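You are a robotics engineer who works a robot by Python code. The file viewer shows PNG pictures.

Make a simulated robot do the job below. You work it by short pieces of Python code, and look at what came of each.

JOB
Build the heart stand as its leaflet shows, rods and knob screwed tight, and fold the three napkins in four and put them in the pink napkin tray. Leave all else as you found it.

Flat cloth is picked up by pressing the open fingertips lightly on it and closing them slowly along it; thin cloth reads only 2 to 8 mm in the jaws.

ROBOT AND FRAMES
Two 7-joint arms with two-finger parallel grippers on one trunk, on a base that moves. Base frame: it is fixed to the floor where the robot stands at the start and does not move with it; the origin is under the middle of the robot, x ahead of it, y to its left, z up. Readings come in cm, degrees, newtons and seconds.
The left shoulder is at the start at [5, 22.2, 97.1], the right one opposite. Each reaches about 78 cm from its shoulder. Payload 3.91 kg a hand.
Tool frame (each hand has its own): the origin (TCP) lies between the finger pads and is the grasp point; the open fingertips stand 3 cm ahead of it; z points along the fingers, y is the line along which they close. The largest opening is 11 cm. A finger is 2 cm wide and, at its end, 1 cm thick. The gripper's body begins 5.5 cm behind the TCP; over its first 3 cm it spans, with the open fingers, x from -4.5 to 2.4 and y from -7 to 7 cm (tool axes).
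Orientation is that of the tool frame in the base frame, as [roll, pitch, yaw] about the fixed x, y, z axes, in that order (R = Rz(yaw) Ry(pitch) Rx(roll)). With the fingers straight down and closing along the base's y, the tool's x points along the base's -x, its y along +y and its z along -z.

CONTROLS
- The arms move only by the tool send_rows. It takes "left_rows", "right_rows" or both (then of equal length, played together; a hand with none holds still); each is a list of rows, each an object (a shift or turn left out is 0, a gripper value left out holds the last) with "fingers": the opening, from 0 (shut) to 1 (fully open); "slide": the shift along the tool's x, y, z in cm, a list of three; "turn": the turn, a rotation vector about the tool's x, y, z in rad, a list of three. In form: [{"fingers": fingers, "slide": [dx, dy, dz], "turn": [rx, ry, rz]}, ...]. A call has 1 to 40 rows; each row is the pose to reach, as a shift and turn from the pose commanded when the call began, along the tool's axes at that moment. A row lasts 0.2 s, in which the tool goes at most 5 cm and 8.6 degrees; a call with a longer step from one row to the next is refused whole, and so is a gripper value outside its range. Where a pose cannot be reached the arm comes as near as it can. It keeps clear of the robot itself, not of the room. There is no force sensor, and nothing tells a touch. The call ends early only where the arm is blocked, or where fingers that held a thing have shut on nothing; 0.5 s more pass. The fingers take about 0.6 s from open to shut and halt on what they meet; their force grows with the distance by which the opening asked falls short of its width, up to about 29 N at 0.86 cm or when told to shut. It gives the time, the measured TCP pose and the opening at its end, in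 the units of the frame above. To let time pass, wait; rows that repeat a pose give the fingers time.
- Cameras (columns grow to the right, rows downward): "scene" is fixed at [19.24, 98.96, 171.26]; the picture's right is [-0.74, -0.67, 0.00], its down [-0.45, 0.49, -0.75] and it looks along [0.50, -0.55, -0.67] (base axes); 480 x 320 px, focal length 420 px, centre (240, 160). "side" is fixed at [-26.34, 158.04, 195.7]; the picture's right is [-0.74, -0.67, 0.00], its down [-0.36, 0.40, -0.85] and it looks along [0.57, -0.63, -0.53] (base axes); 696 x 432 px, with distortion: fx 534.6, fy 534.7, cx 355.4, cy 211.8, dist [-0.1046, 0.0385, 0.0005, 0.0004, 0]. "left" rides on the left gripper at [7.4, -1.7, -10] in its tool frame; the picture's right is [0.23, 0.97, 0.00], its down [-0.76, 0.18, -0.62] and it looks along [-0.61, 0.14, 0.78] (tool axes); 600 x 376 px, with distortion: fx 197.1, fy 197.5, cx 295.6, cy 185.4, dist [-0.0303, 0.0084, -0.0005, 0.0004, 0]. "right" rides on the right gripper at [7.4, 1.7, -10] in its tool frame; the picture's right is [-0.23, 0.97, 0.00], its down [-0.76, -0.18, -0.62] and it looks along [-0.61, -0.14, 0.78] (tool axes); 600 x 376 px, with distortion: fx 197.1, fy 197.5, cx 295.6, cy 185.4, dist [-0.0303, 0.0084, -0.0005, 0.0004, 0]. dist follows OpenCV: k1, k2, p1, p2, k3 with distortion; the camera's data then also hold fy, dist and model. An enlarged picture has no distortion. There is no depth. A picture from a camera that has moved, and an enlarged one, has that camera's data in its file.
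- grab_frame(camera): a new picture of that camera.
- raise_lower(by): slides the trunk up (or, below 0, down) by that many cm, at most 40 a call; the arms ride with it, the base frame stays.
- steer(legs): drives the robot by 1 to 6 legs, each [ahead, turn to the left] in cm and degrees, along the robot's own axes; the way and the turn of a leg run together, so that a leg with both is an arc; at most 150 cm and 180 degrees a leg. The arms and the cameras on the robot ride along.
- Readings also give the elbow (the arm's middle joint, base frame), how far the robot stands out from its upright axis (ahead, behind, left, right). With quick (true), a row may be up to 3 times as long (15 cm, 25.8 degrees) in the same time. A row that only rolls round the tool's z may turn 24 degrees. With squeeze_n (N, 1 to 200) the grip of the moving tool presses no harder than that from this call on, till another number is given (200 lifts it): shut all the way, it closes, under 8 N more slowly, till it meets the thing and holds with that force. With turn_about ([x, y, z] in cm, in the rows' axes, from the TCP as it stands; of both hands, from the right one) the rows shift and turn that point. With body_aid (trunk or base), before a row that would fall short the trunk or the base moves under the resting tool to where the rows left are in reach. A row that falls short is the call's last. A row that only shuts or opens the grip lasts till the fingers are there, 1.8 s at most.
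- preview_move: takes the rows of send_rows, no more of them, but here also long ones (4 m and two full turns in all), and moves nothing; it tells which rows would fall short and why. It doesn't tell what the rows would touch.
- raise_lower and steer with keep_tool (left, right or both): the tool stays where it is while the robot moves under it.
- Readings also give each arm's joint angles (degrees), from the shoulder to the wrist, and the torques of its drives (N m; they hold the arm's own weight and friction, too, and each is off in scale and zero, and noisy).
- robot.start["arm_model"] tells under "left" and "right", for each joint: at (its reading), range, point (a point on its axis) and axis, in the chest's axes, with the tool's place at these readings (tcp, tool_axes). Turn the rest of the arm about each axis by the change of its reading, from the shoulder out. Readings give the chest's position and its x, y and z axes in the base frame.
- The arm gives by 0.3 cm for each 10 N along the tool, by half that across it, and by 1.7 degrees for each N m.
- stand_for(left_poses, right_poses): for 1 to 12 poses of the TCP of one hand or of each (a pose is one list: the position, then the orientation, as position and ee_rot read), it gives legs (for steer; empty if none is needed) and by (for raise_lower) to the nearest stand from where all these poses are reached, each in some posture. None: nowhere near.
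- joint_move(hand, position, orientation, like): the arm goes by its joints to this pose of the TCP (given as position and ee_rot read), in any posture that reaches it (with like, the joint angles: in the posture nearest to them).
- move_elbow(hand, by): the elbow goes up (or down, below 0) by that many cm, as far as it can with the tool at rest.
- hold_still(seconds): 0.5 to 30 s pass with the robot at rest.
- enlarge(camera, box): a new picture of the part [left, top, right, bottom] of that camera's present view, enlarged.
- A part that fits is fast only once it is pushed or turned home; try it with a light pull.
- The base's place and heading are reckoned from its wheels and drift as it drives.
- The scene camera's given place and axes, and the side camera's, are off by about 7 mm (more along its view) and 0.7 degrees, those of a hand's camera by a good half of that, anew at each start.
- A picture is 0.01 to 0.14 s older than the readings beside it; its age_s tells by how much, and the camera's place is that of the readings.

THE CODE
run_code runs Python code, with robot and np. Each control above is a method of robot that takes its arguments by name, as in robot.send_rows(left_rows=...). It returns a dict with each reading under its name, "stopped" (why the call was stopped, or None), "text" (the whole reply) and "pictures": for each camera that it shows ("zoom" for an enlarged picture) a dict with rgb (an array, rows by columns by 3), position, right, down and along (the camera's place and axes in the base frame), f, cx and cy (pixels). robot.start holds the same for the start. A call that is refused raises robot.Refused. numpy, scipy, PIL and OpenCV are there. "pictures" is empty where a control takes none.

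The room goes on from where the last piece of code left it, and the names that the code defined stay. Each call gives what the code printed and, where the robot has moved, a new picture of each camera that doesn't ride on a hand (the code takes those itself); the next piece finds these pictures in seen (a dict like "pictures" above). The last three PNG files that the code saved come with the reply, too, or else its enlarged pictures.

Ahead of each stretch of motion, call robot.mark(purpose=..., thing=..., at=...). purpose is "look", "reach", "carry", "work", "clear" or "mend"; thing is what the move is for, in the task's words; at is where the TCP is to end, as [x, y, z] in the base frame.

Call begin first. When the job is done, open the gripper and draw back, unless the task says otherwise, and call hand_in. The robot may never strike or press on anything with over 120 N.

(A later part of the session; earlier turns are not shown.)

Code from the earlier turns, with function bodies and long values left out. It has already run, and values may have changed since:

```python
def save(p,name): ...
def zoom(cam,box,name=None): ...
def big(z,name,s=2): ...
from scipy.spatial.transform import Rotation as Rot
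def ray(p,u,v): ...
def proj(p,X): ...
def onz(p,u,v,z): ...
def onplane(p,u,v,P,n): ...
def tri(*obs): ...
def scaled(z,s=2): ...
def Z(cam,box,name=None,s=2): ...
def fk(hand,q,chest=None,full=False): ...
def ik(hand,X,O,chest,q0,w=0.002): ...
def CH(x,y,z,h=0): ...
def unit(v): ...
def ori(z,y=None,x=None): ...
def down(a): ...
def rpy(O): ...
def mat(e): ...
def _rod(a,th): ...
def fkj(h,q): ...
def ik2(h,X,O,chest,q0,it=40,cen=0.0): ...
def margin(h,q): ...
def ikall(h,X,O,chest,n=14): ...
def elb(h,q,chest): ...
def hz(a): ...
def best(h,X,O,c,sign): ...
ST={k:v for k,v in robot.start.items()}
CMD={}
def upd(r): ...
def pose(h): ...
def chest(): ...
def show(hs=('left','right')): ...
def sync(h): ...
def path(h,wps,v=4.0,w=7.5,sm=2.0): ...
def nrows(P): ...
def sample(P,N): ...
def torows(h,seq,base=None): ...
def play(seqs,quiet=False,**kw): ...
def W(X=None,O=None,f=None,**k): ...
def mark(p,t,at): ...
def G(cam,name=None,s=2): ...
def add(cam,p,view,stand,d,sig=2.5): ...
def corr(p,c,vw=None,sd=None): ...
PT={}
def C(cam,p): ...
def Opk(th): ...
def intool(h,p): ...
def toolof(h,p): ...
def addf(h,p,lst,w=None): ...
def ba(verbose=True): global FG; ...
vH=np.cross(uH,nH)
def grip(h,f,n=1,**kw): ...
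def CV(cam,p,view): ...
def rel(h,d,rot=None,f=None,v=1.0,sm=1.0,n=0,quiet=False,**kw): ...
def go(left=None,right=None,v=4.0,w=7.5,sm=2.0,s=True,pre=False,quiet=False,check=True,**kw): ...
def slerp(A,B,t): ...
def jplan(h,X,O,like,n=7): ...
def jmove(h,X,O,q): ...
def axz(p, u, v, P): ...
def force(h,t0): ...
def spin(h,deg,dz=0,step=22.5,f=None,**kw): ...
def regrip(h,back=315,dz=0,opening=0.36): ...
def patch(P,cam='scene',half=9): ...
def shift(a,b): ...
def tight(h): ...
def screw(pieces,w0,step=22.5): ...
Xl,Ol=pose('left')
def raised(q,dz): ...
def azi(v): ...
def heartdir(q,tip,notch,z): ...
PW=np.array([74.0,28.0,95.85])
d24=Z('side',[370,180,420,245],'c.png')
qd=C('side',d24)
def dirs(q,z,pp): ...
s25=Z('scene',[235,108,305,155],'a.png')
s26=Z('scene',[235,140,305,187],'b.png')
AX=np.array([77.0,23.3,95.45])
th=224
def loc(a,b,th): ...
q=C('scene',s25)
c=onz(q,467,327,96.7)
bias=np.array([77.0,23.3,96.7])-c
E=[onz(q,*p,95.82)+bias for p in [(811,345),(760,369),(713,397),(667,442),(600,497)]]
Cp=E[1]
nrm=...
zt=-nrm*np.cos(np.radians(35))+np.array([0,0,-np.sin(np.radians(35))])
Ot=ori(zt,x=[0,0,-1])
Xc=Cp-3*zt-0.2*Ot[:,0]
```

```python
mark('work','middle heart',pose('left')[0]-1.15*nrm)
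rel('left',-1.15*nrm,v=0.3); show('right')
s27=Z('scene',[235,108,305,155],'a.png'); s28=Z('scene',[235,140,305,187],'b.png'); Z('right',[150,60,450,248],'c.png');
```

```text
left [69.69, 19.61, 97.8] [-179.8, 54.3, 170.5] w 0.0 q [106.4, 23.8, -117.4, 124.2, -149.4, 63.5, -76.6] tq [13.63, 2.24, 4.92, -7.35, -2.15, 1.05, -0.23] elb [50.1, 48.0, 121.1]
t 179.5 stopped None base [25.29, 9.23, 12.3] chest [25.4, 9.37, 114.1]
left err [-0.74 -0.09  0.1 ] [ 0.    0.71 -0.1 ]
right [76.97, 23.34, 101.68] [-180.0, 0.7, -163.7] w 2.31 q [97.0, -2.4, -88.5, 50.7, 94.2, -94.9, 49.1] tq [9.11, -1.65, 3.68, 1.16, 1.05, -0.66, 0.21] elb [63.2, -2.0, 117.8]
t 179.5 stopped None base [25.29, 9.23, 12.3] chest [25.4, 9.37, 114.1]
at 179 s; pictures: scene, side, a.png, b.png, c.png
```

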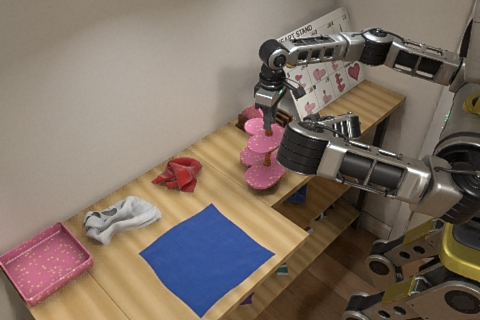

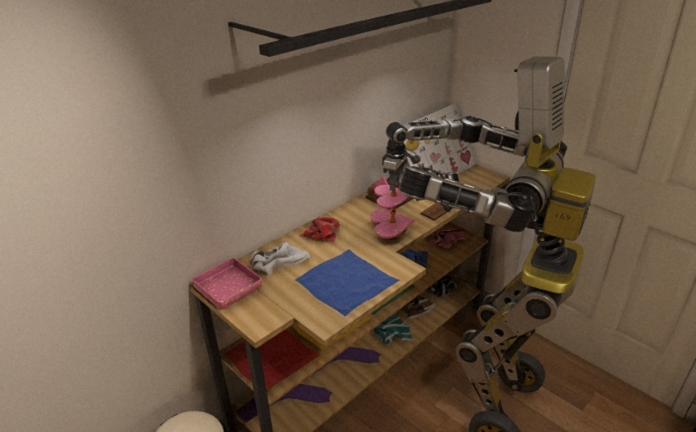

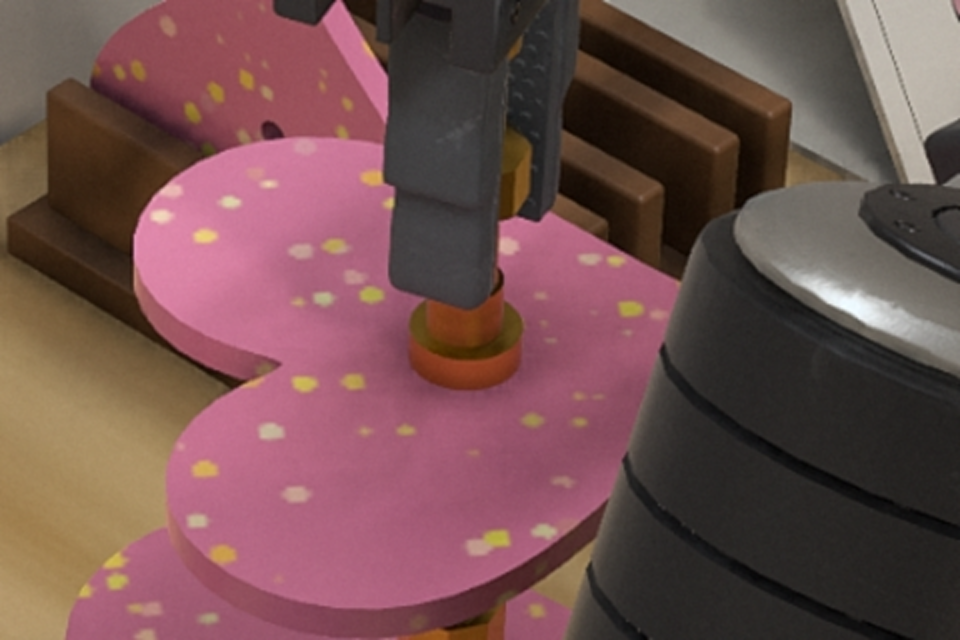

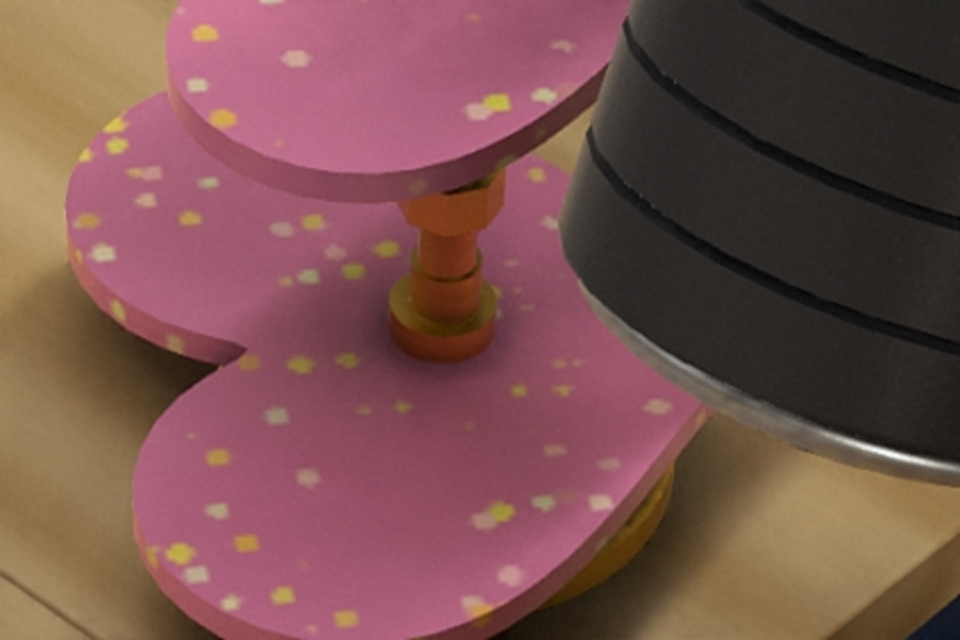

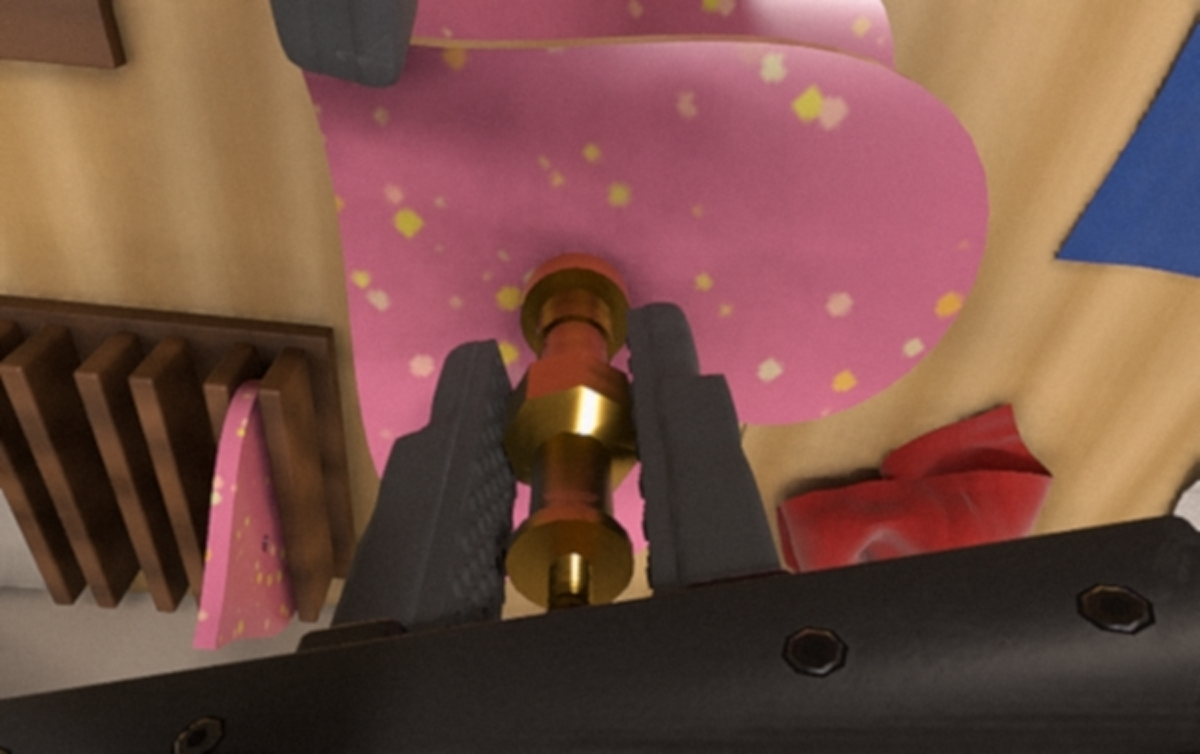

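```python
rel('left',0.35*nrm,v=0.35,quiet=True)
mark('work','short rod',pose('right')[0])
p0=patch(PW)
for a in (10,10,8):
    spin('right',a,0,step=5); sh=shift(p0,patch(PW)); print('   ',sh)
    if sh[0]>0.5 or sh[1]<0.7: break
show('left')
s27=Z('scene',[235,108,305,155],'a.png'); s28=Z('scene',[235,140,305,187],'b.png'); Z('right',[250,85,370,190],'c.png');
```

```text
spin 10 -> [76.83, 23.36, 101.68] J7 59.2 w 2.31 tq [9.61, -0.25, 3.55, 0.28, -0.06, 0.2, 0.28] err [-0.2   0.08  0.44] [-0.05 -0.51  0.4 ] None
    (0.018592336982389338, 0.99)
spin 10 -> [76.84, 23.41, 101.68] J7 69.0 w 2.31 tq [9.01, -0.26, 3.2, -0.01, 0.3, -0.39, 0.27] err [-0.19  0.13  0.44] [-0.02 -0.3   0.5 ] None
    (0.037184673964778675, 0.96)
spin 8 -> [76.78, 23.46, 101.68] J7 76.9 w 2.31 tq [9.57, -0.09, 2.61, -1.13, -0.38, 0.01, 0.29] err [-0.25  0.18  0.44] [-0.08 -0.39  0.7 ] None
    (0.07436934792955735, 0.96)
left [69.69, 19.62, 97.8] [-179.9, 54.6, 170.2] w 0.0 q [106.2, 23.9, -117.5, 124.3, -150.1, 63.6, -76.5] tq [13.08, 2.02, 4.39, -4.9, -1.46, 1.02, -0.1] elb [50.1, 48.0, 121.0]
t 182.4 stopped None base [25.3, 9.24, 12.3] chest [25.41, 9.37, 114.1]
at 182 s; pictures: scene, side, a.png, b.png, c.png
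```

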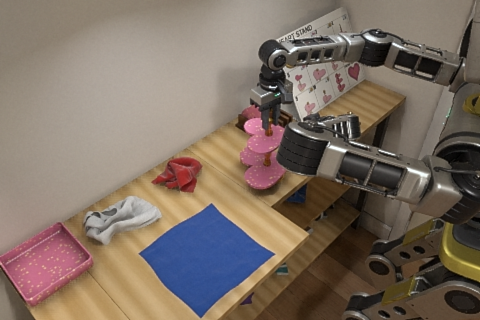

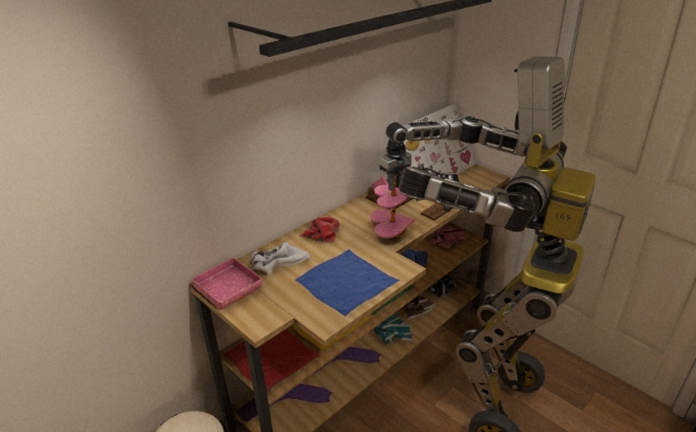

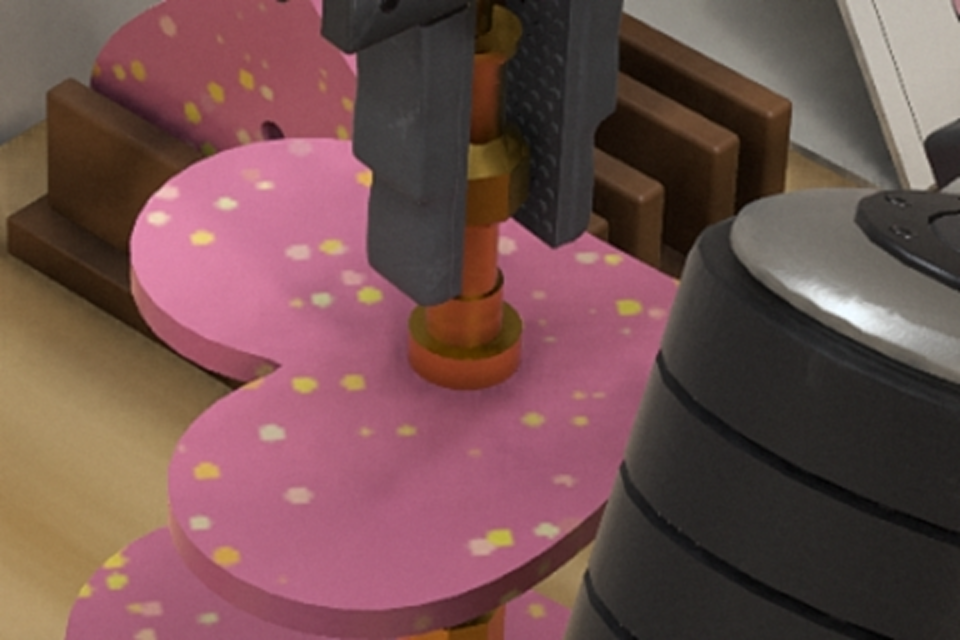

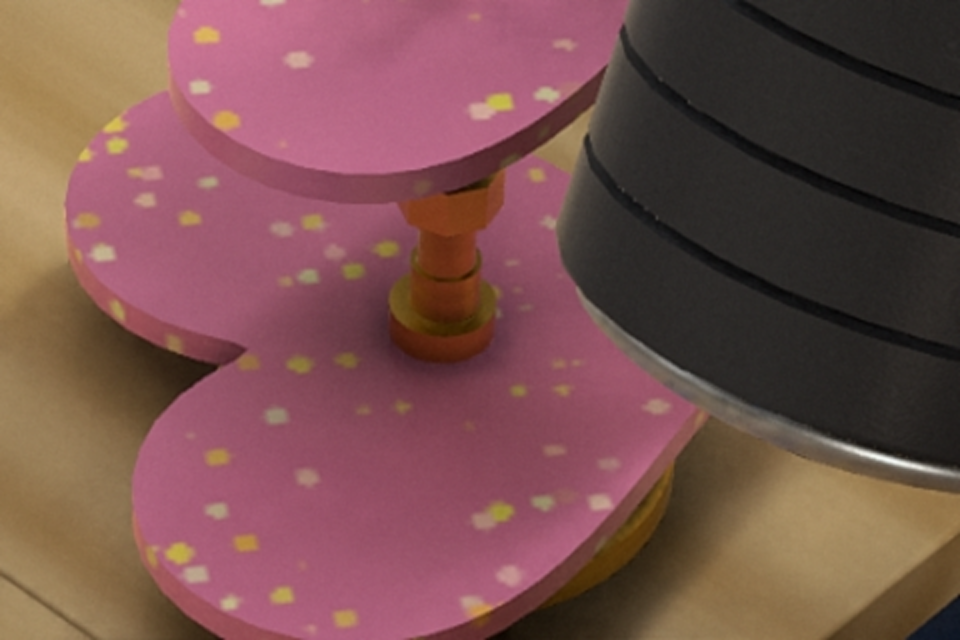

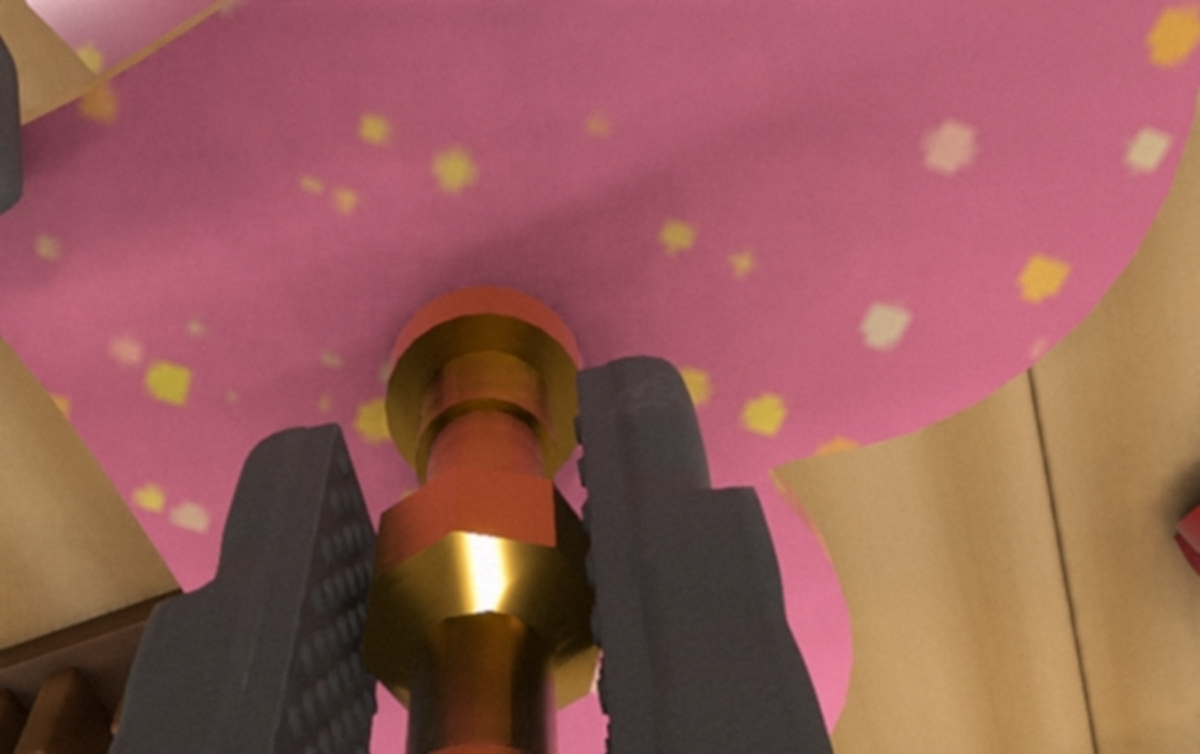

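```python
Xl=CMD['left'][0]
mark('clear','middle heart',[48.5,45,101])
go(left=[W(Xl+3*nrm+[0,0,1],v=1.5),W([50,42,101],Ol,f=1)],right=[W(CMD['right'][0]+[0,0,0.42],n=4),W(n=10)],s=False)
grip('right',0.38)
X,O=pose('right')
OpS=Opk(38)
hS=(PT['tS']+PT['tS2'])/2-6.13*vH; hS[0]=PT['hS'][0]-0.02; print(hS,PT['hS'])
Xg=hS-5.2*OpS[:,2]
wpr=[W(X+[0,0,9.5],v=3),W([79,9,112],ori([0.3,0,-1],x=hz(-90)),f=0.3),W(Xg-11*OpS[:,2]+[0,-1,0],OpS),W(Xg-4*OpS[:,2],v=3),W(Xg,v=2)]
mark('reach','small heart',Xg)
go(right=wpr)
r30=Z('right',[170,50,370,175],'a.png'); s30=Z('scene',[235,85,305,145],'b.png'); d30=Z('side',[370,160,420,205],'c.png')
```

```text
left [49.95, 41.98, 101.08] [-179.5, 0.2, -168.2] w 10.8 q [132.3, 72.5, -122.2, 133.6, -75.5, 87.7, -122.9] tq [7.55, -4.07, 3.52, -3.11, 0.12, 0.11, -0.02] elb [28.2, 61.2, 120.5]
right [76.77, 23.46, 101.68] [-180.0, 0.4, 168.2] w 2.31 q [96.5, -2.5, -87.5, 50.9, 93.4, -95.7, 77.7] tq [12.98, 1.04, 4.01, -0.56, -0.41, -0.38, -0.01] elb [63.2, -1.9, 117.6]
t 186.1 stopped None base [25.3, 9.24, 12.3] chest [25.51, 9.4, 114.17]
left err [-0.05 -0.02  0.08] [-0.15 -0.24 -0.1 ]
right err [-0.26  0.18  0.02] [-0.08 -0.39  0.2 ]
right w 4.2 [77.01, 23.32, 101.59] None
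[93.57 10.1  86.46] [93.59 10.55 86.45]
Traceback (most recent call last):
  File "code75", line 12, in <module>
    go(right=wpr)
    ~~^^^^^^^^^^^
  File "code32", line 15, in go
    if not ok: raise RuntimeError('preview: '+r['text'])
               ^^^^^^^^^^^^^^^^^^^^^^^^^^^^^^^^^^^^^^^^^
RuntimeError: preview: right hand would fall short: row 30, 31, 32, 33, 34, 35, 36 (row 30: the arm would meet the robot's body; short by 0.1 cm and 25.0 degrees; another posture of the arm reaches the last pose; with body_aid the robot looks for a place from which the rows are in reach)
at 187 s; pictures: scene, side
```

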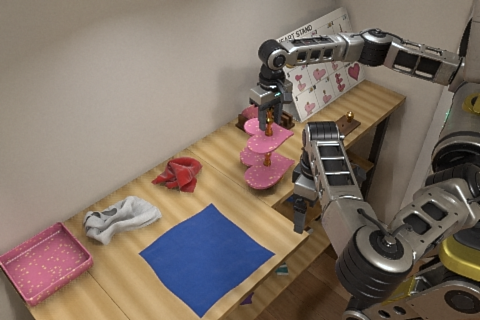

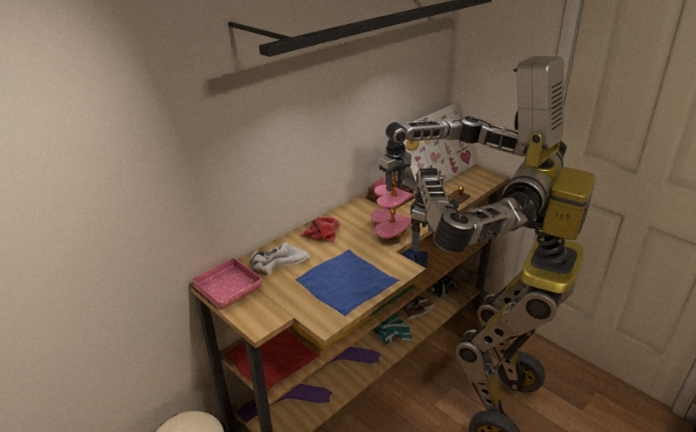

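```python
def trace(h,wps,every=3,cen=3,**k):
    sync(h); P=path(h,wps,**k); seq=sample(P,nrows(P)); q=np.array(ST[h+'_joint angles'])
    for i,(X,O,f) in enumerate(seq):
        q,e=ik2(h,X,O,chest(),q,it=12,cen=cen)
        if i%every==0 or i==len(seq)-1: print(i+1,X,q.round(),round(e,2),elb(h,q,chest()).round())
trace('right',wpr)
for th in (38,45,52):
    Op=Opk(th); Xg=hS-5.2*Op[:,2]
    go(right=[W(X+[0,0,9.5],v=3),W([80,8,108],ori([0.3,0,-1],x=hz(-90)),f=0.3),W(Xg-8*Op[:,2]+[0,-1,0],Op),W(Xg-4*Op[:,2],v=3),W(Xg,v=2)],pre=True)
```

```text
1 [ 77.01  23.32 102.39] [ 98.  -3. -88.  50.  94. -96.  77.] 0.0 [ 63.  -2. 118.]
4 [ 77.03  23.15 109.85] [ 106.   -6.  -88.   42.  100. -102.   72.] 0.0 [ 62.  -0. 122.]
7 [ 77.4   20.51 111.27] [ 109.   -1.  -91.   49.  102. -102.   55.] 0.0 [ 62.  -3. 124.]
10 [ 77.83  17.44 111.46] [ 112.    6.  -95.   59.  102. -100.   35.] 0.0 [ 62.  -6. 125.]
13 [ 78.25  14.37 111.66] [114.  13. -97.  69. 101. -96.  16.] 0.0 [ 62. -10. 126.]
16 [ 78.68  11.31 111.85] [116.  20. -98.  78.  99. -93.  -5.] 0.0 [ 62. -14. 126.]
19 [ 79.29   9.08 111.19] [116.  25. -99.  84.  96. -90. -26.] 0.0 [ 62. -17. 126.]
22 [ 80.41   9.24 108.1 ] [ 115.   24. -103.   86.   90.  -86.  -43.] 0.0 [ 62. -16. 125.]
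25 [ 81.54   9.43 104.98] [ 113.   23. -107.   89.   82.  -82.  -60.] 0.0 [ 63. -16. 124.]
28 [ 82.66   9.62 101.86] [ 110.   24. -111.   92.   73.  -76.  -75.] 0.0 [ 63. -16. 123.]
31 [84.59  9.94 98.03] [ 106.   23. -113.   91.   65.  -70.  -89.] 0.0 [ 64. -15. 121.]
34 [89.2  10.4  92.07] [  96.   19. -113.   76.   60.  -63.  -95.] 0.0 [ 65. -13. 116.]
36 [90.38 10.32 90.55] [  93.   18. -112.   72.   59.  -61.  -97.] 0.0 [ 65. -13. 115.]
35 rows: right hand would fall short: row 30, 31, 32, 33, 34, 35 (row 30: the arm would meet the robot's body; short by 0.1 cm and 25.0 degrees; another posture of the arm reaches the last pose; with body_aid the robot looks for a place from which the rows are in reach
35 rows: right hand would fall short: row 30, 31, 32, 33, 34, 35 (row 30: the arm would meet the robot's body; short by 0.1 cm and 24.0 degrees; another posture of the arm reaches the last pose; with body_aid the robot looks for a place from which the rows are in reach
35 rows: right hand would fall short: row 30, 31, 32, 33, 34, 35 (row 30: the arm would meet the robot's body; short by 0.1 cm and 27.0 degrees; another posture of the arm reaches the last pose; with body_aid the robot looks for a place from which the rows are in reach
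at 187 s; pictures: scene, side
```

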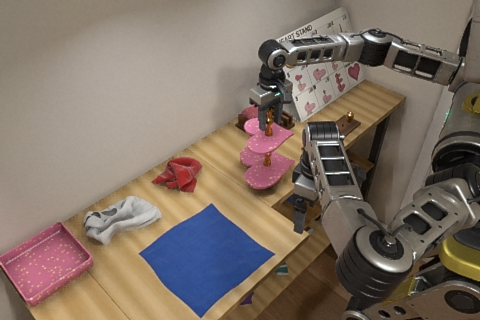

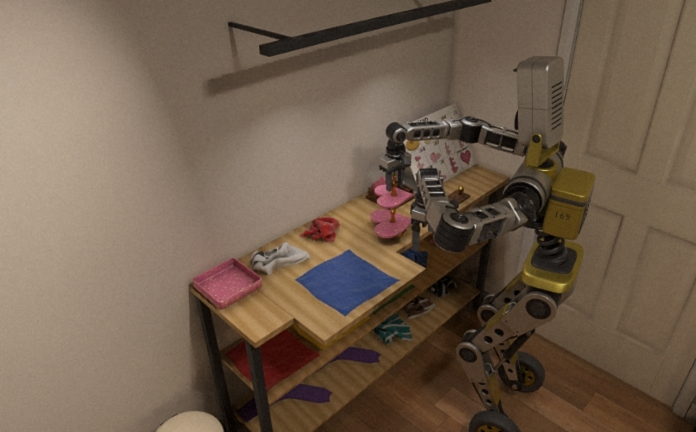

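```python
def torows(h,seq,base=None):
    X0,O0=base or CMD[h]; rows=[]; prev=np.zeros(3)
    for X,O,f in seq:
        rv=Rot.from_matrix(O0.T@O).as_rotvec(); n=np.linalg.norm(rv)
        if n>1e-6:
            alt=rv*(1-2*np.pi/n)
            if np.linalg.norm(alt-prev)<np.linalg.norm(rv-prev): rv=alt
        prev=rv
        rows.append({'slide':[float(a) for a in O0.T@(X-X0)],'turn':[float(a) for a in rv],'fingers':float(np.clip(f,0,1))})
    return rows
Xg=hS-5.2*OpS[:,2]
go(right=wpr)
r30=Z('right',[170,50,370,175],'a.png'); s30=Z('scene',[235,85,305,145],'b.png'); d30=Z('side',[370,160,420,205],'c.png')
```

```text
right [90.26, 10.26, 90.54] [178.5, -38.0, -1.9] w 3.3 q [91.1, 18.7, -108.9, 72.3, 56.9, -63.5, -97.6] tq [14.17, -0.17, 6.06, -0.25, -0.51, 0.01, -0.04] elb [64.9, -12.9, 113.9]
t 194.4 stopped None base [25.3, 9.24, 12.3] chest [25.56, 9.38, 113.93]
right err [-0.12 -0.06 -0.01] [-0.15 -0.   -0.25]
at 194 s; pictures: scene, side, a.png, b.png, c.png
```

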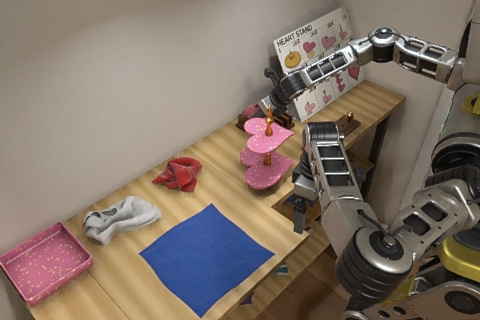

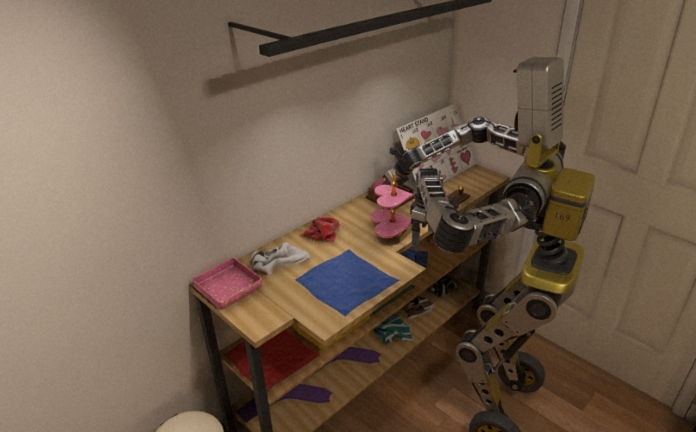

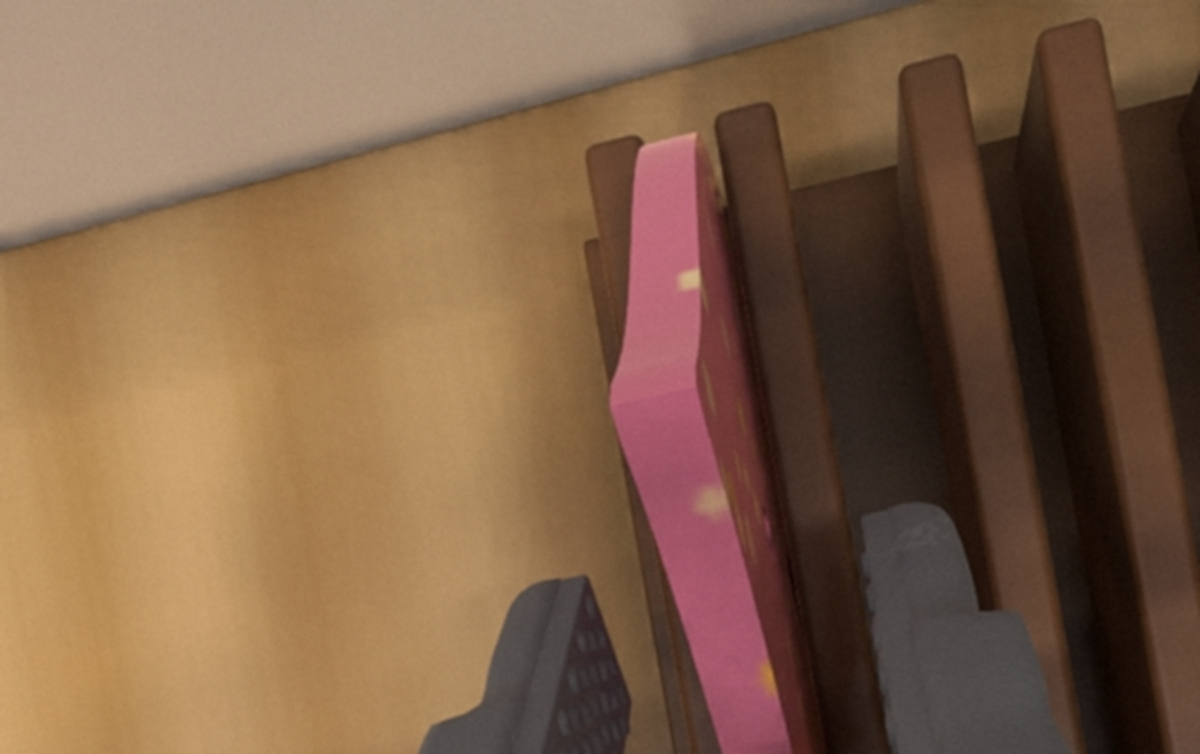

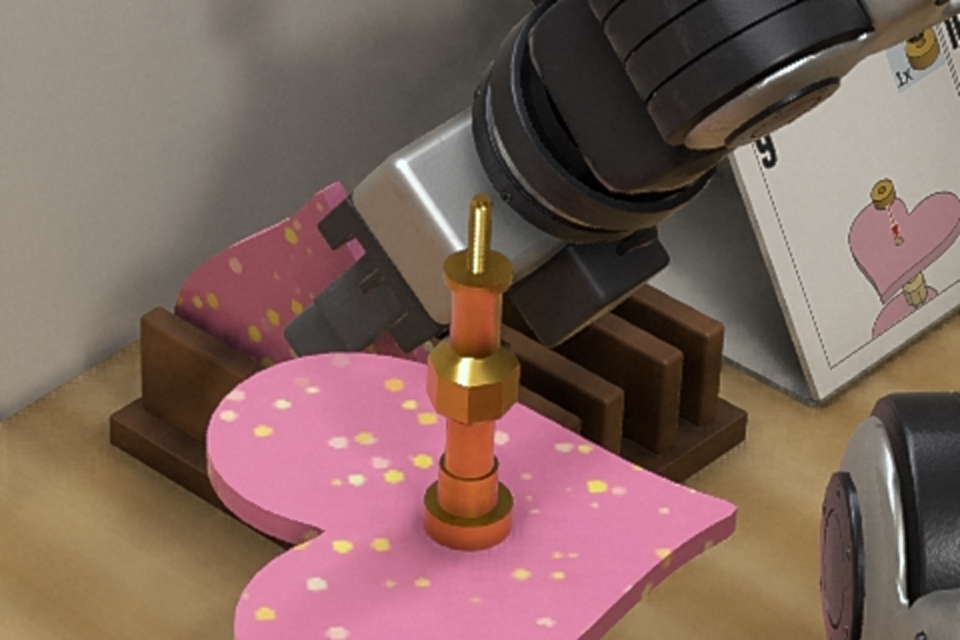

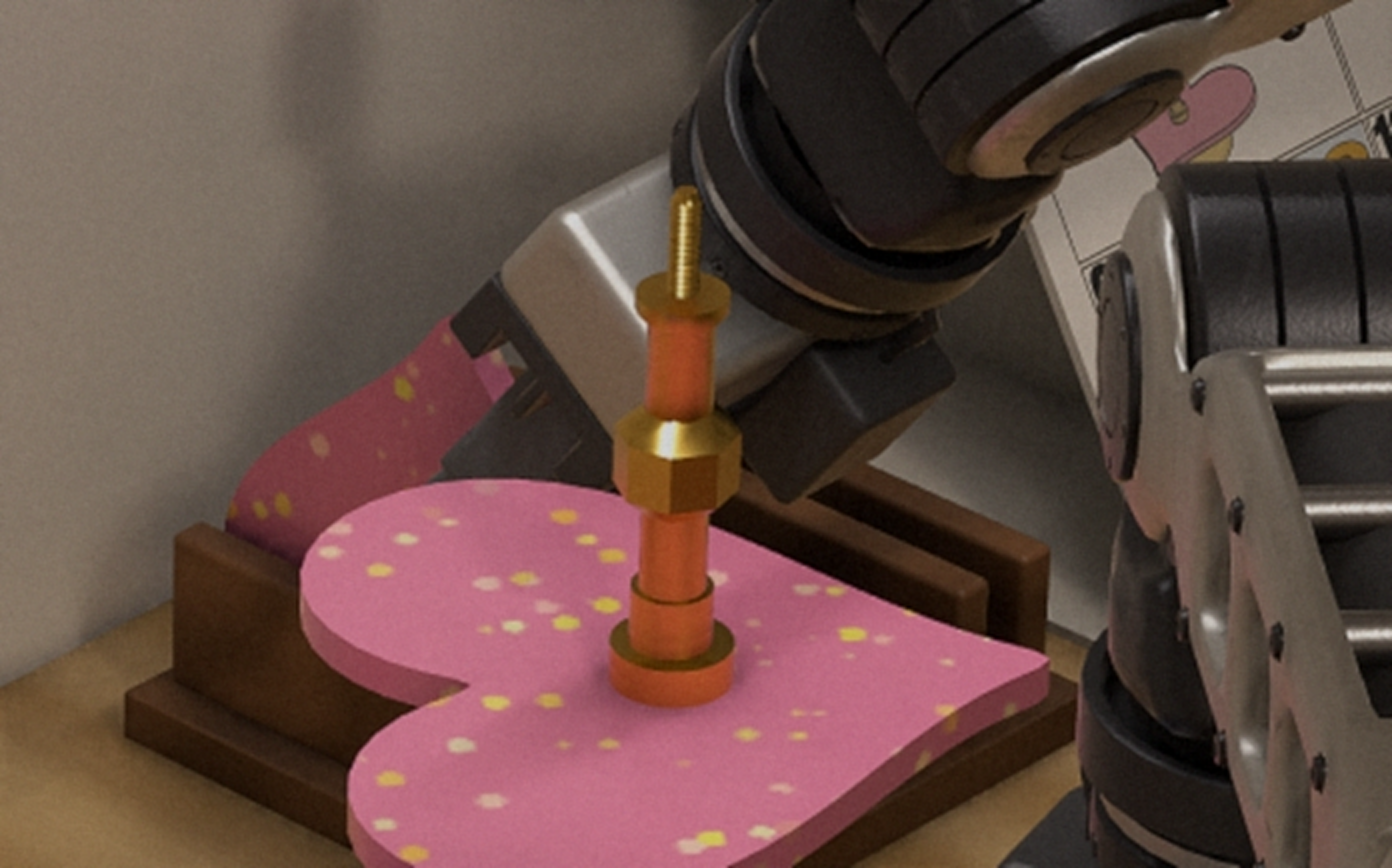

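```python
print('M dir',heartdir(C('scene',s30),(737,510),(325,530),95.82), onz(C('scene',s30),482,199,106.4))
grip('right',0)
X,O=pose('right'); hT=O.T@(hS-X); print('hole in tool',hT)
P3=np.array([77.08,23.3,106.4]); Op3=ori(hz(16),y=[0,0,-1])
Xh=P3+[0,0,0.4+1.0]-Op3@hT
wp=[W(X+6.5*vH+[0,-0.2,0],v=2),W(X+[-5,-4,17],slerp(O,Op3,0.15)),W([74,9,113],slerp(O,Op3,0.75)),W(Xh+[0,-4,4],Op3),W(Xh+[0,0,2.5]),W(Xh,v=1.5)]
mark('carry','small heart',Xh-[0,0,3.1])
go(right=wp,w=6.5)
r31=Z('right',[270,100,370,163],'a.png'); s31=Z('scene',[235,85,305,132],'b.png'); d31=Z('side',[370,160,420,191],'c.png')
```

```text
M dir 226.38407887936953 [ 77.07  23.5  106.4 ]
right w 0.75 [90.25, 10.28, 90.56] None
hole in tool [ 0.1  -0.07  5.28]
right [72.04, 21.94, 107.77] [-90.2, 0.2, -73.7] w 0.75 q [83.3, 13.4, -96.6, 116.7, -8.6, -99.8, 4.6] tq [10.7, -0.66, 6.88, 0.93, -1.11, -0.06, 0.01] elb [64.7, -10.0, 110.3]
t 200.1 stopped None base [25.3, 9.24, 12.3] chest [25.56, 9.38, 114.01]
right err [0.06 0.   0.04] [0.14 0.25 0.3 ]
at 200 s; pictures: scene, side, a.png, b.png, c.png
```

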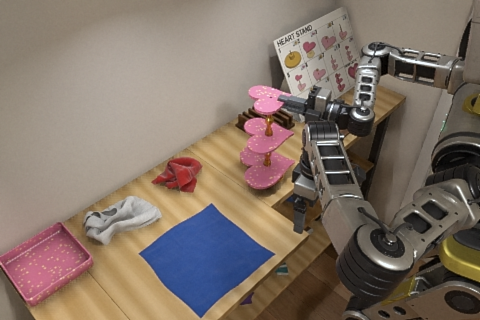

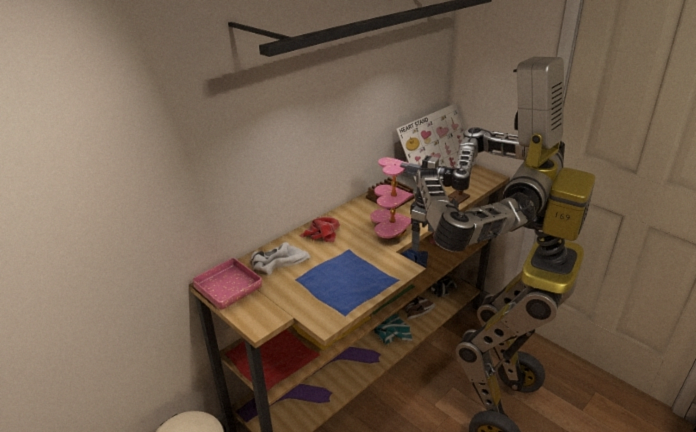

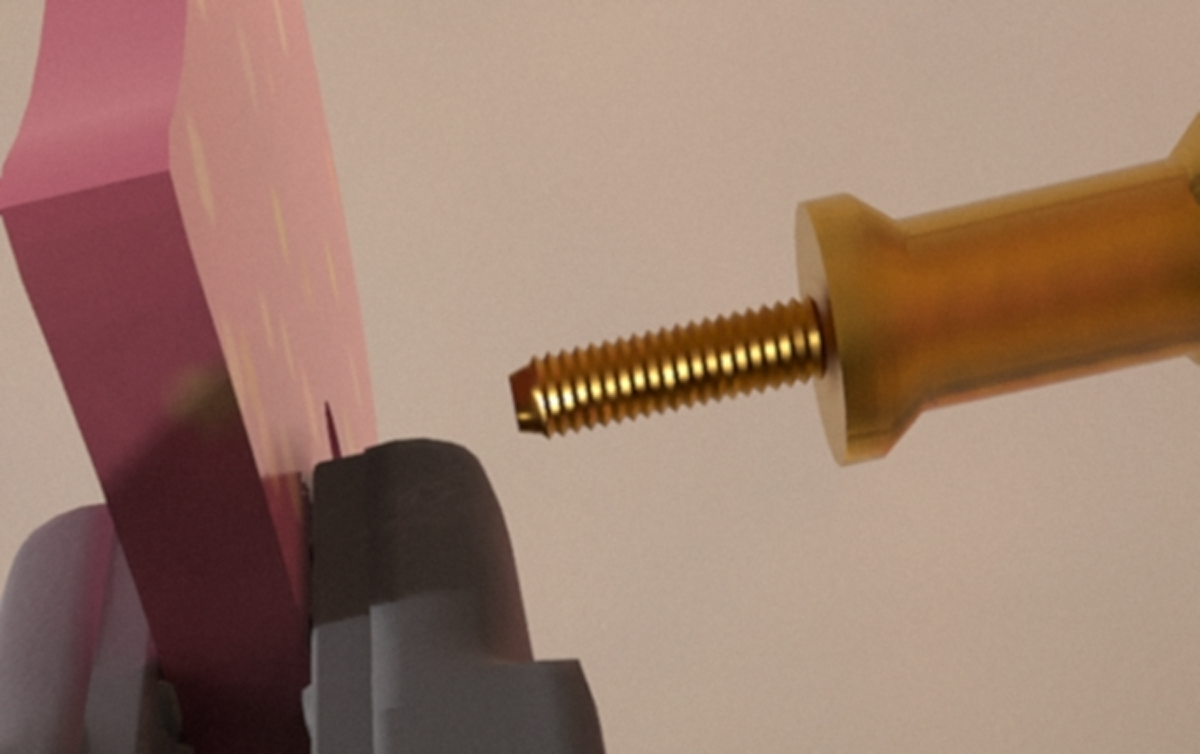

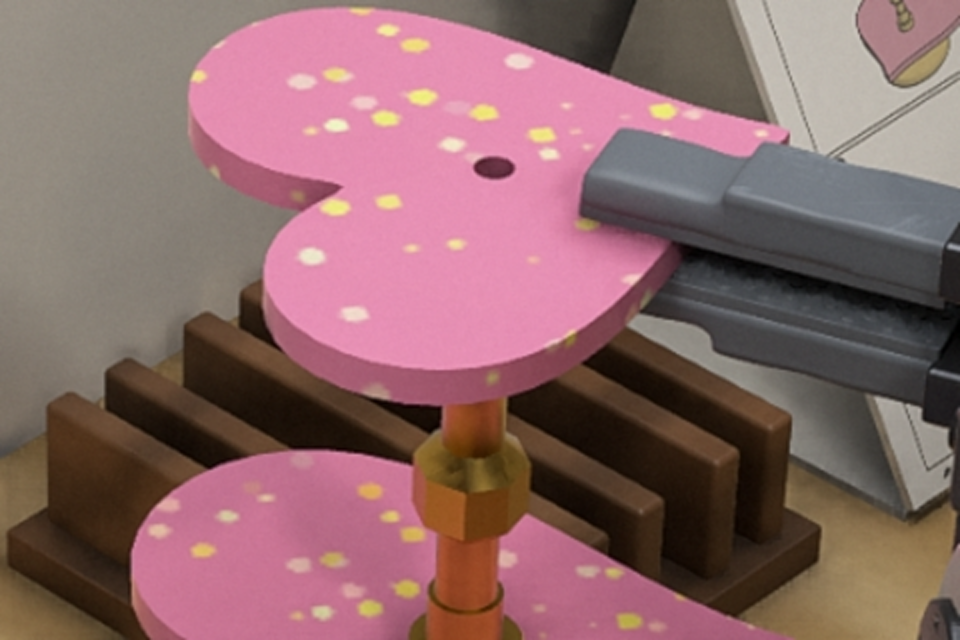

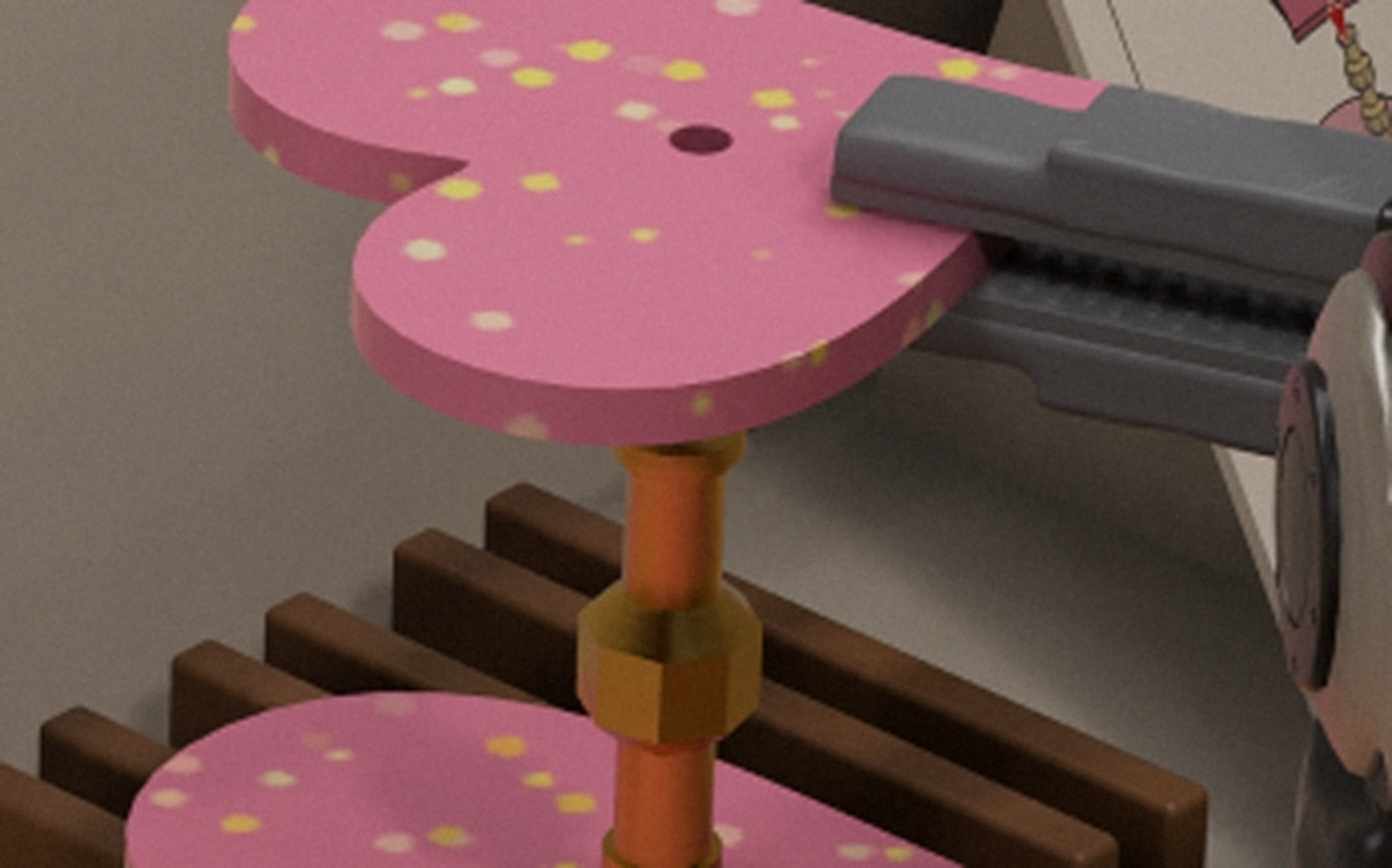

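```python
qr=C('right',r31)
Pt,e=tri((C('scene',s30),482,199),(C('side',d30),686,190),(qr,514,404)); print('tip',Pt,e)
Pc,e=tri((C('scene',s30),478,268),(C('side',d30),683,294),(qr,822,333)); print('collar',Pc,e)
H,e=tri((C('scene',s31),494,167),(C('side',d31),701,140),(raised(qr,0.8),336,451)); print('hole',H,e)
X,O=pose('right'); hT=O.T@(H-X); print('tool',hT,'dir S',heartdir(C('scene',s31),(789,132),(343,186),H[2]))
d=Pt-H; print(d)
if np.linalg.norm(d[:2])<0.6:
    d[2]+=0.8+0.25; rel('right',d,v=0.6); X,O=pose('right')
    r32=Z('right',[270,100,370,163],'a.png'); s32=Z('scene',[235,85,305,132],'b.png')
    print(X+O@hT,proj(C('scene',s32),[Pt[0],Pt[1],(X+O@hT)[2]]))
```

```text
tip [ 77.21  23.34 106.24] [0.02 0.08 0.09]
collar [ 77.22  23.32 104.07] [0.03 0.04 0.07]
hole [ 77.05  23.29 108.3 ] [0.04 0.03 0.06]
tool [ 0.11 -0.55  5.19] dir S 233.99167660118252
[ 0.16  0.05 -2.06]
right [72.22, 21.96, 106.81] [-90.3, 0.2, -73.7] w 0.75 q [82.3, 13.4, -97.5, 116.0, -9.8, -99.3, 5.4] tq [10.18, -1.24, 6.68, 1.66, -1.18, -0.16, -0.03] elb [64.6, -10.1, 109.8]
t 201.0 stopped None base [25.3, 9.24, 12.3] chest [25.56, 9.38, 114.01]
right err [ 0.08 -0.03  0.09] [0.11 0.34 0.3 ]
[ 77.23  23.31 107.33] [484.13 208.33]
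at 201 s; pictures: scene, side, a.png, b.png
```

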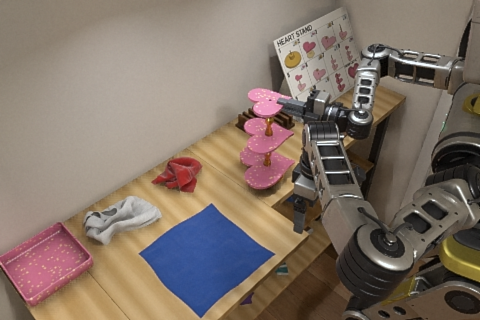

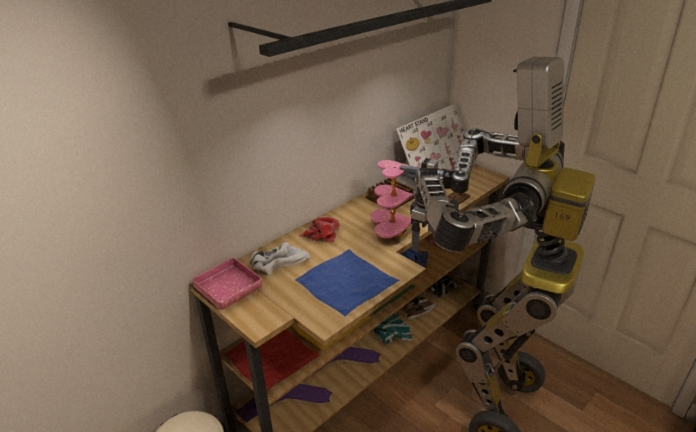

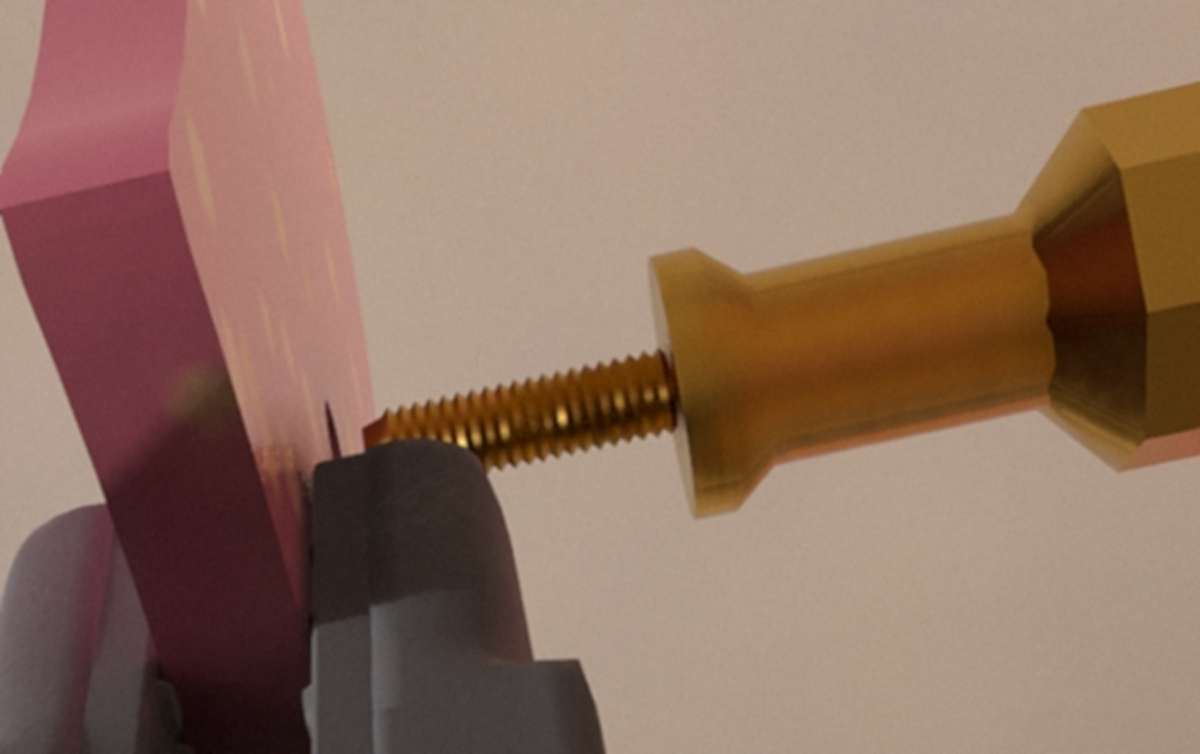

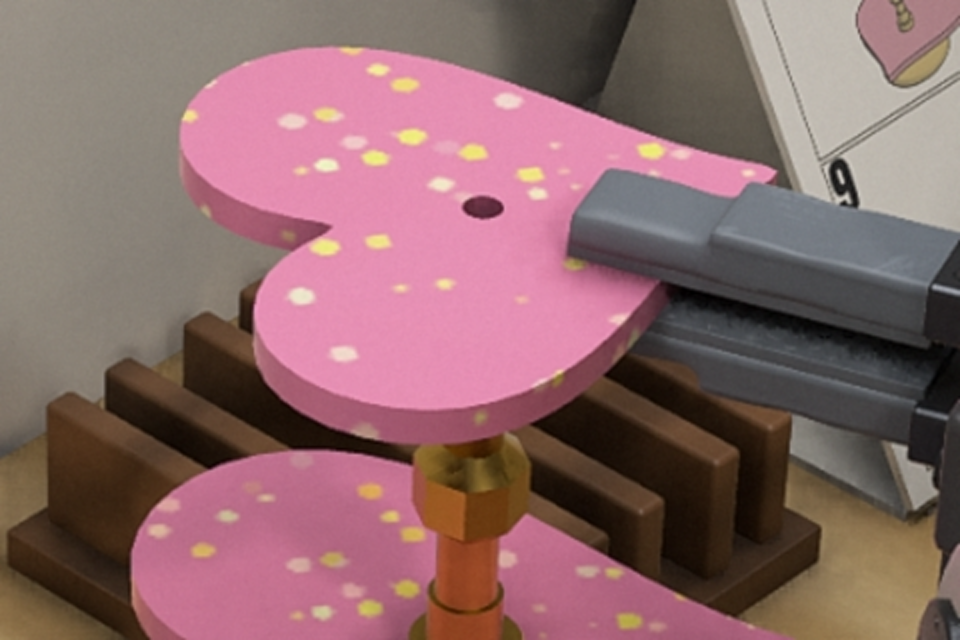

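```python
Xc=CMD['right'][0]+[-0.02,0.06,0]
go(right=[W(Xc+[0,0,-0.15],v=0.2),W(Xc+[0,0,-2.39],v=0.45)],s=False,sm=1)
r33=Z('right',[240,60,440,185],'a.png'); s33=Z('scene',[235,85,305,132],'b.png')
```

```text
right [72.17, 22.0, 104.46] [-90.2, 0.2, -73.7] w 0.75 q [79.8, 13.1, -100.0, 114.6, -13.0, -98.9, 7.2] tq [9.75, -1.81, 5.91, 1.08, -0.92, -0.07, 0.02] elb [64.4, -10.0, 108.4]
t 202.7 stopped None base [25.3, 9.24, 12.3] chest [25.55, 9.38, 114.01]
right err [ 0.05 -0.05  0.13] [0.14 0.25 0.3 ]
at 203 s; pictures: scene, side, a.png, b.png
```

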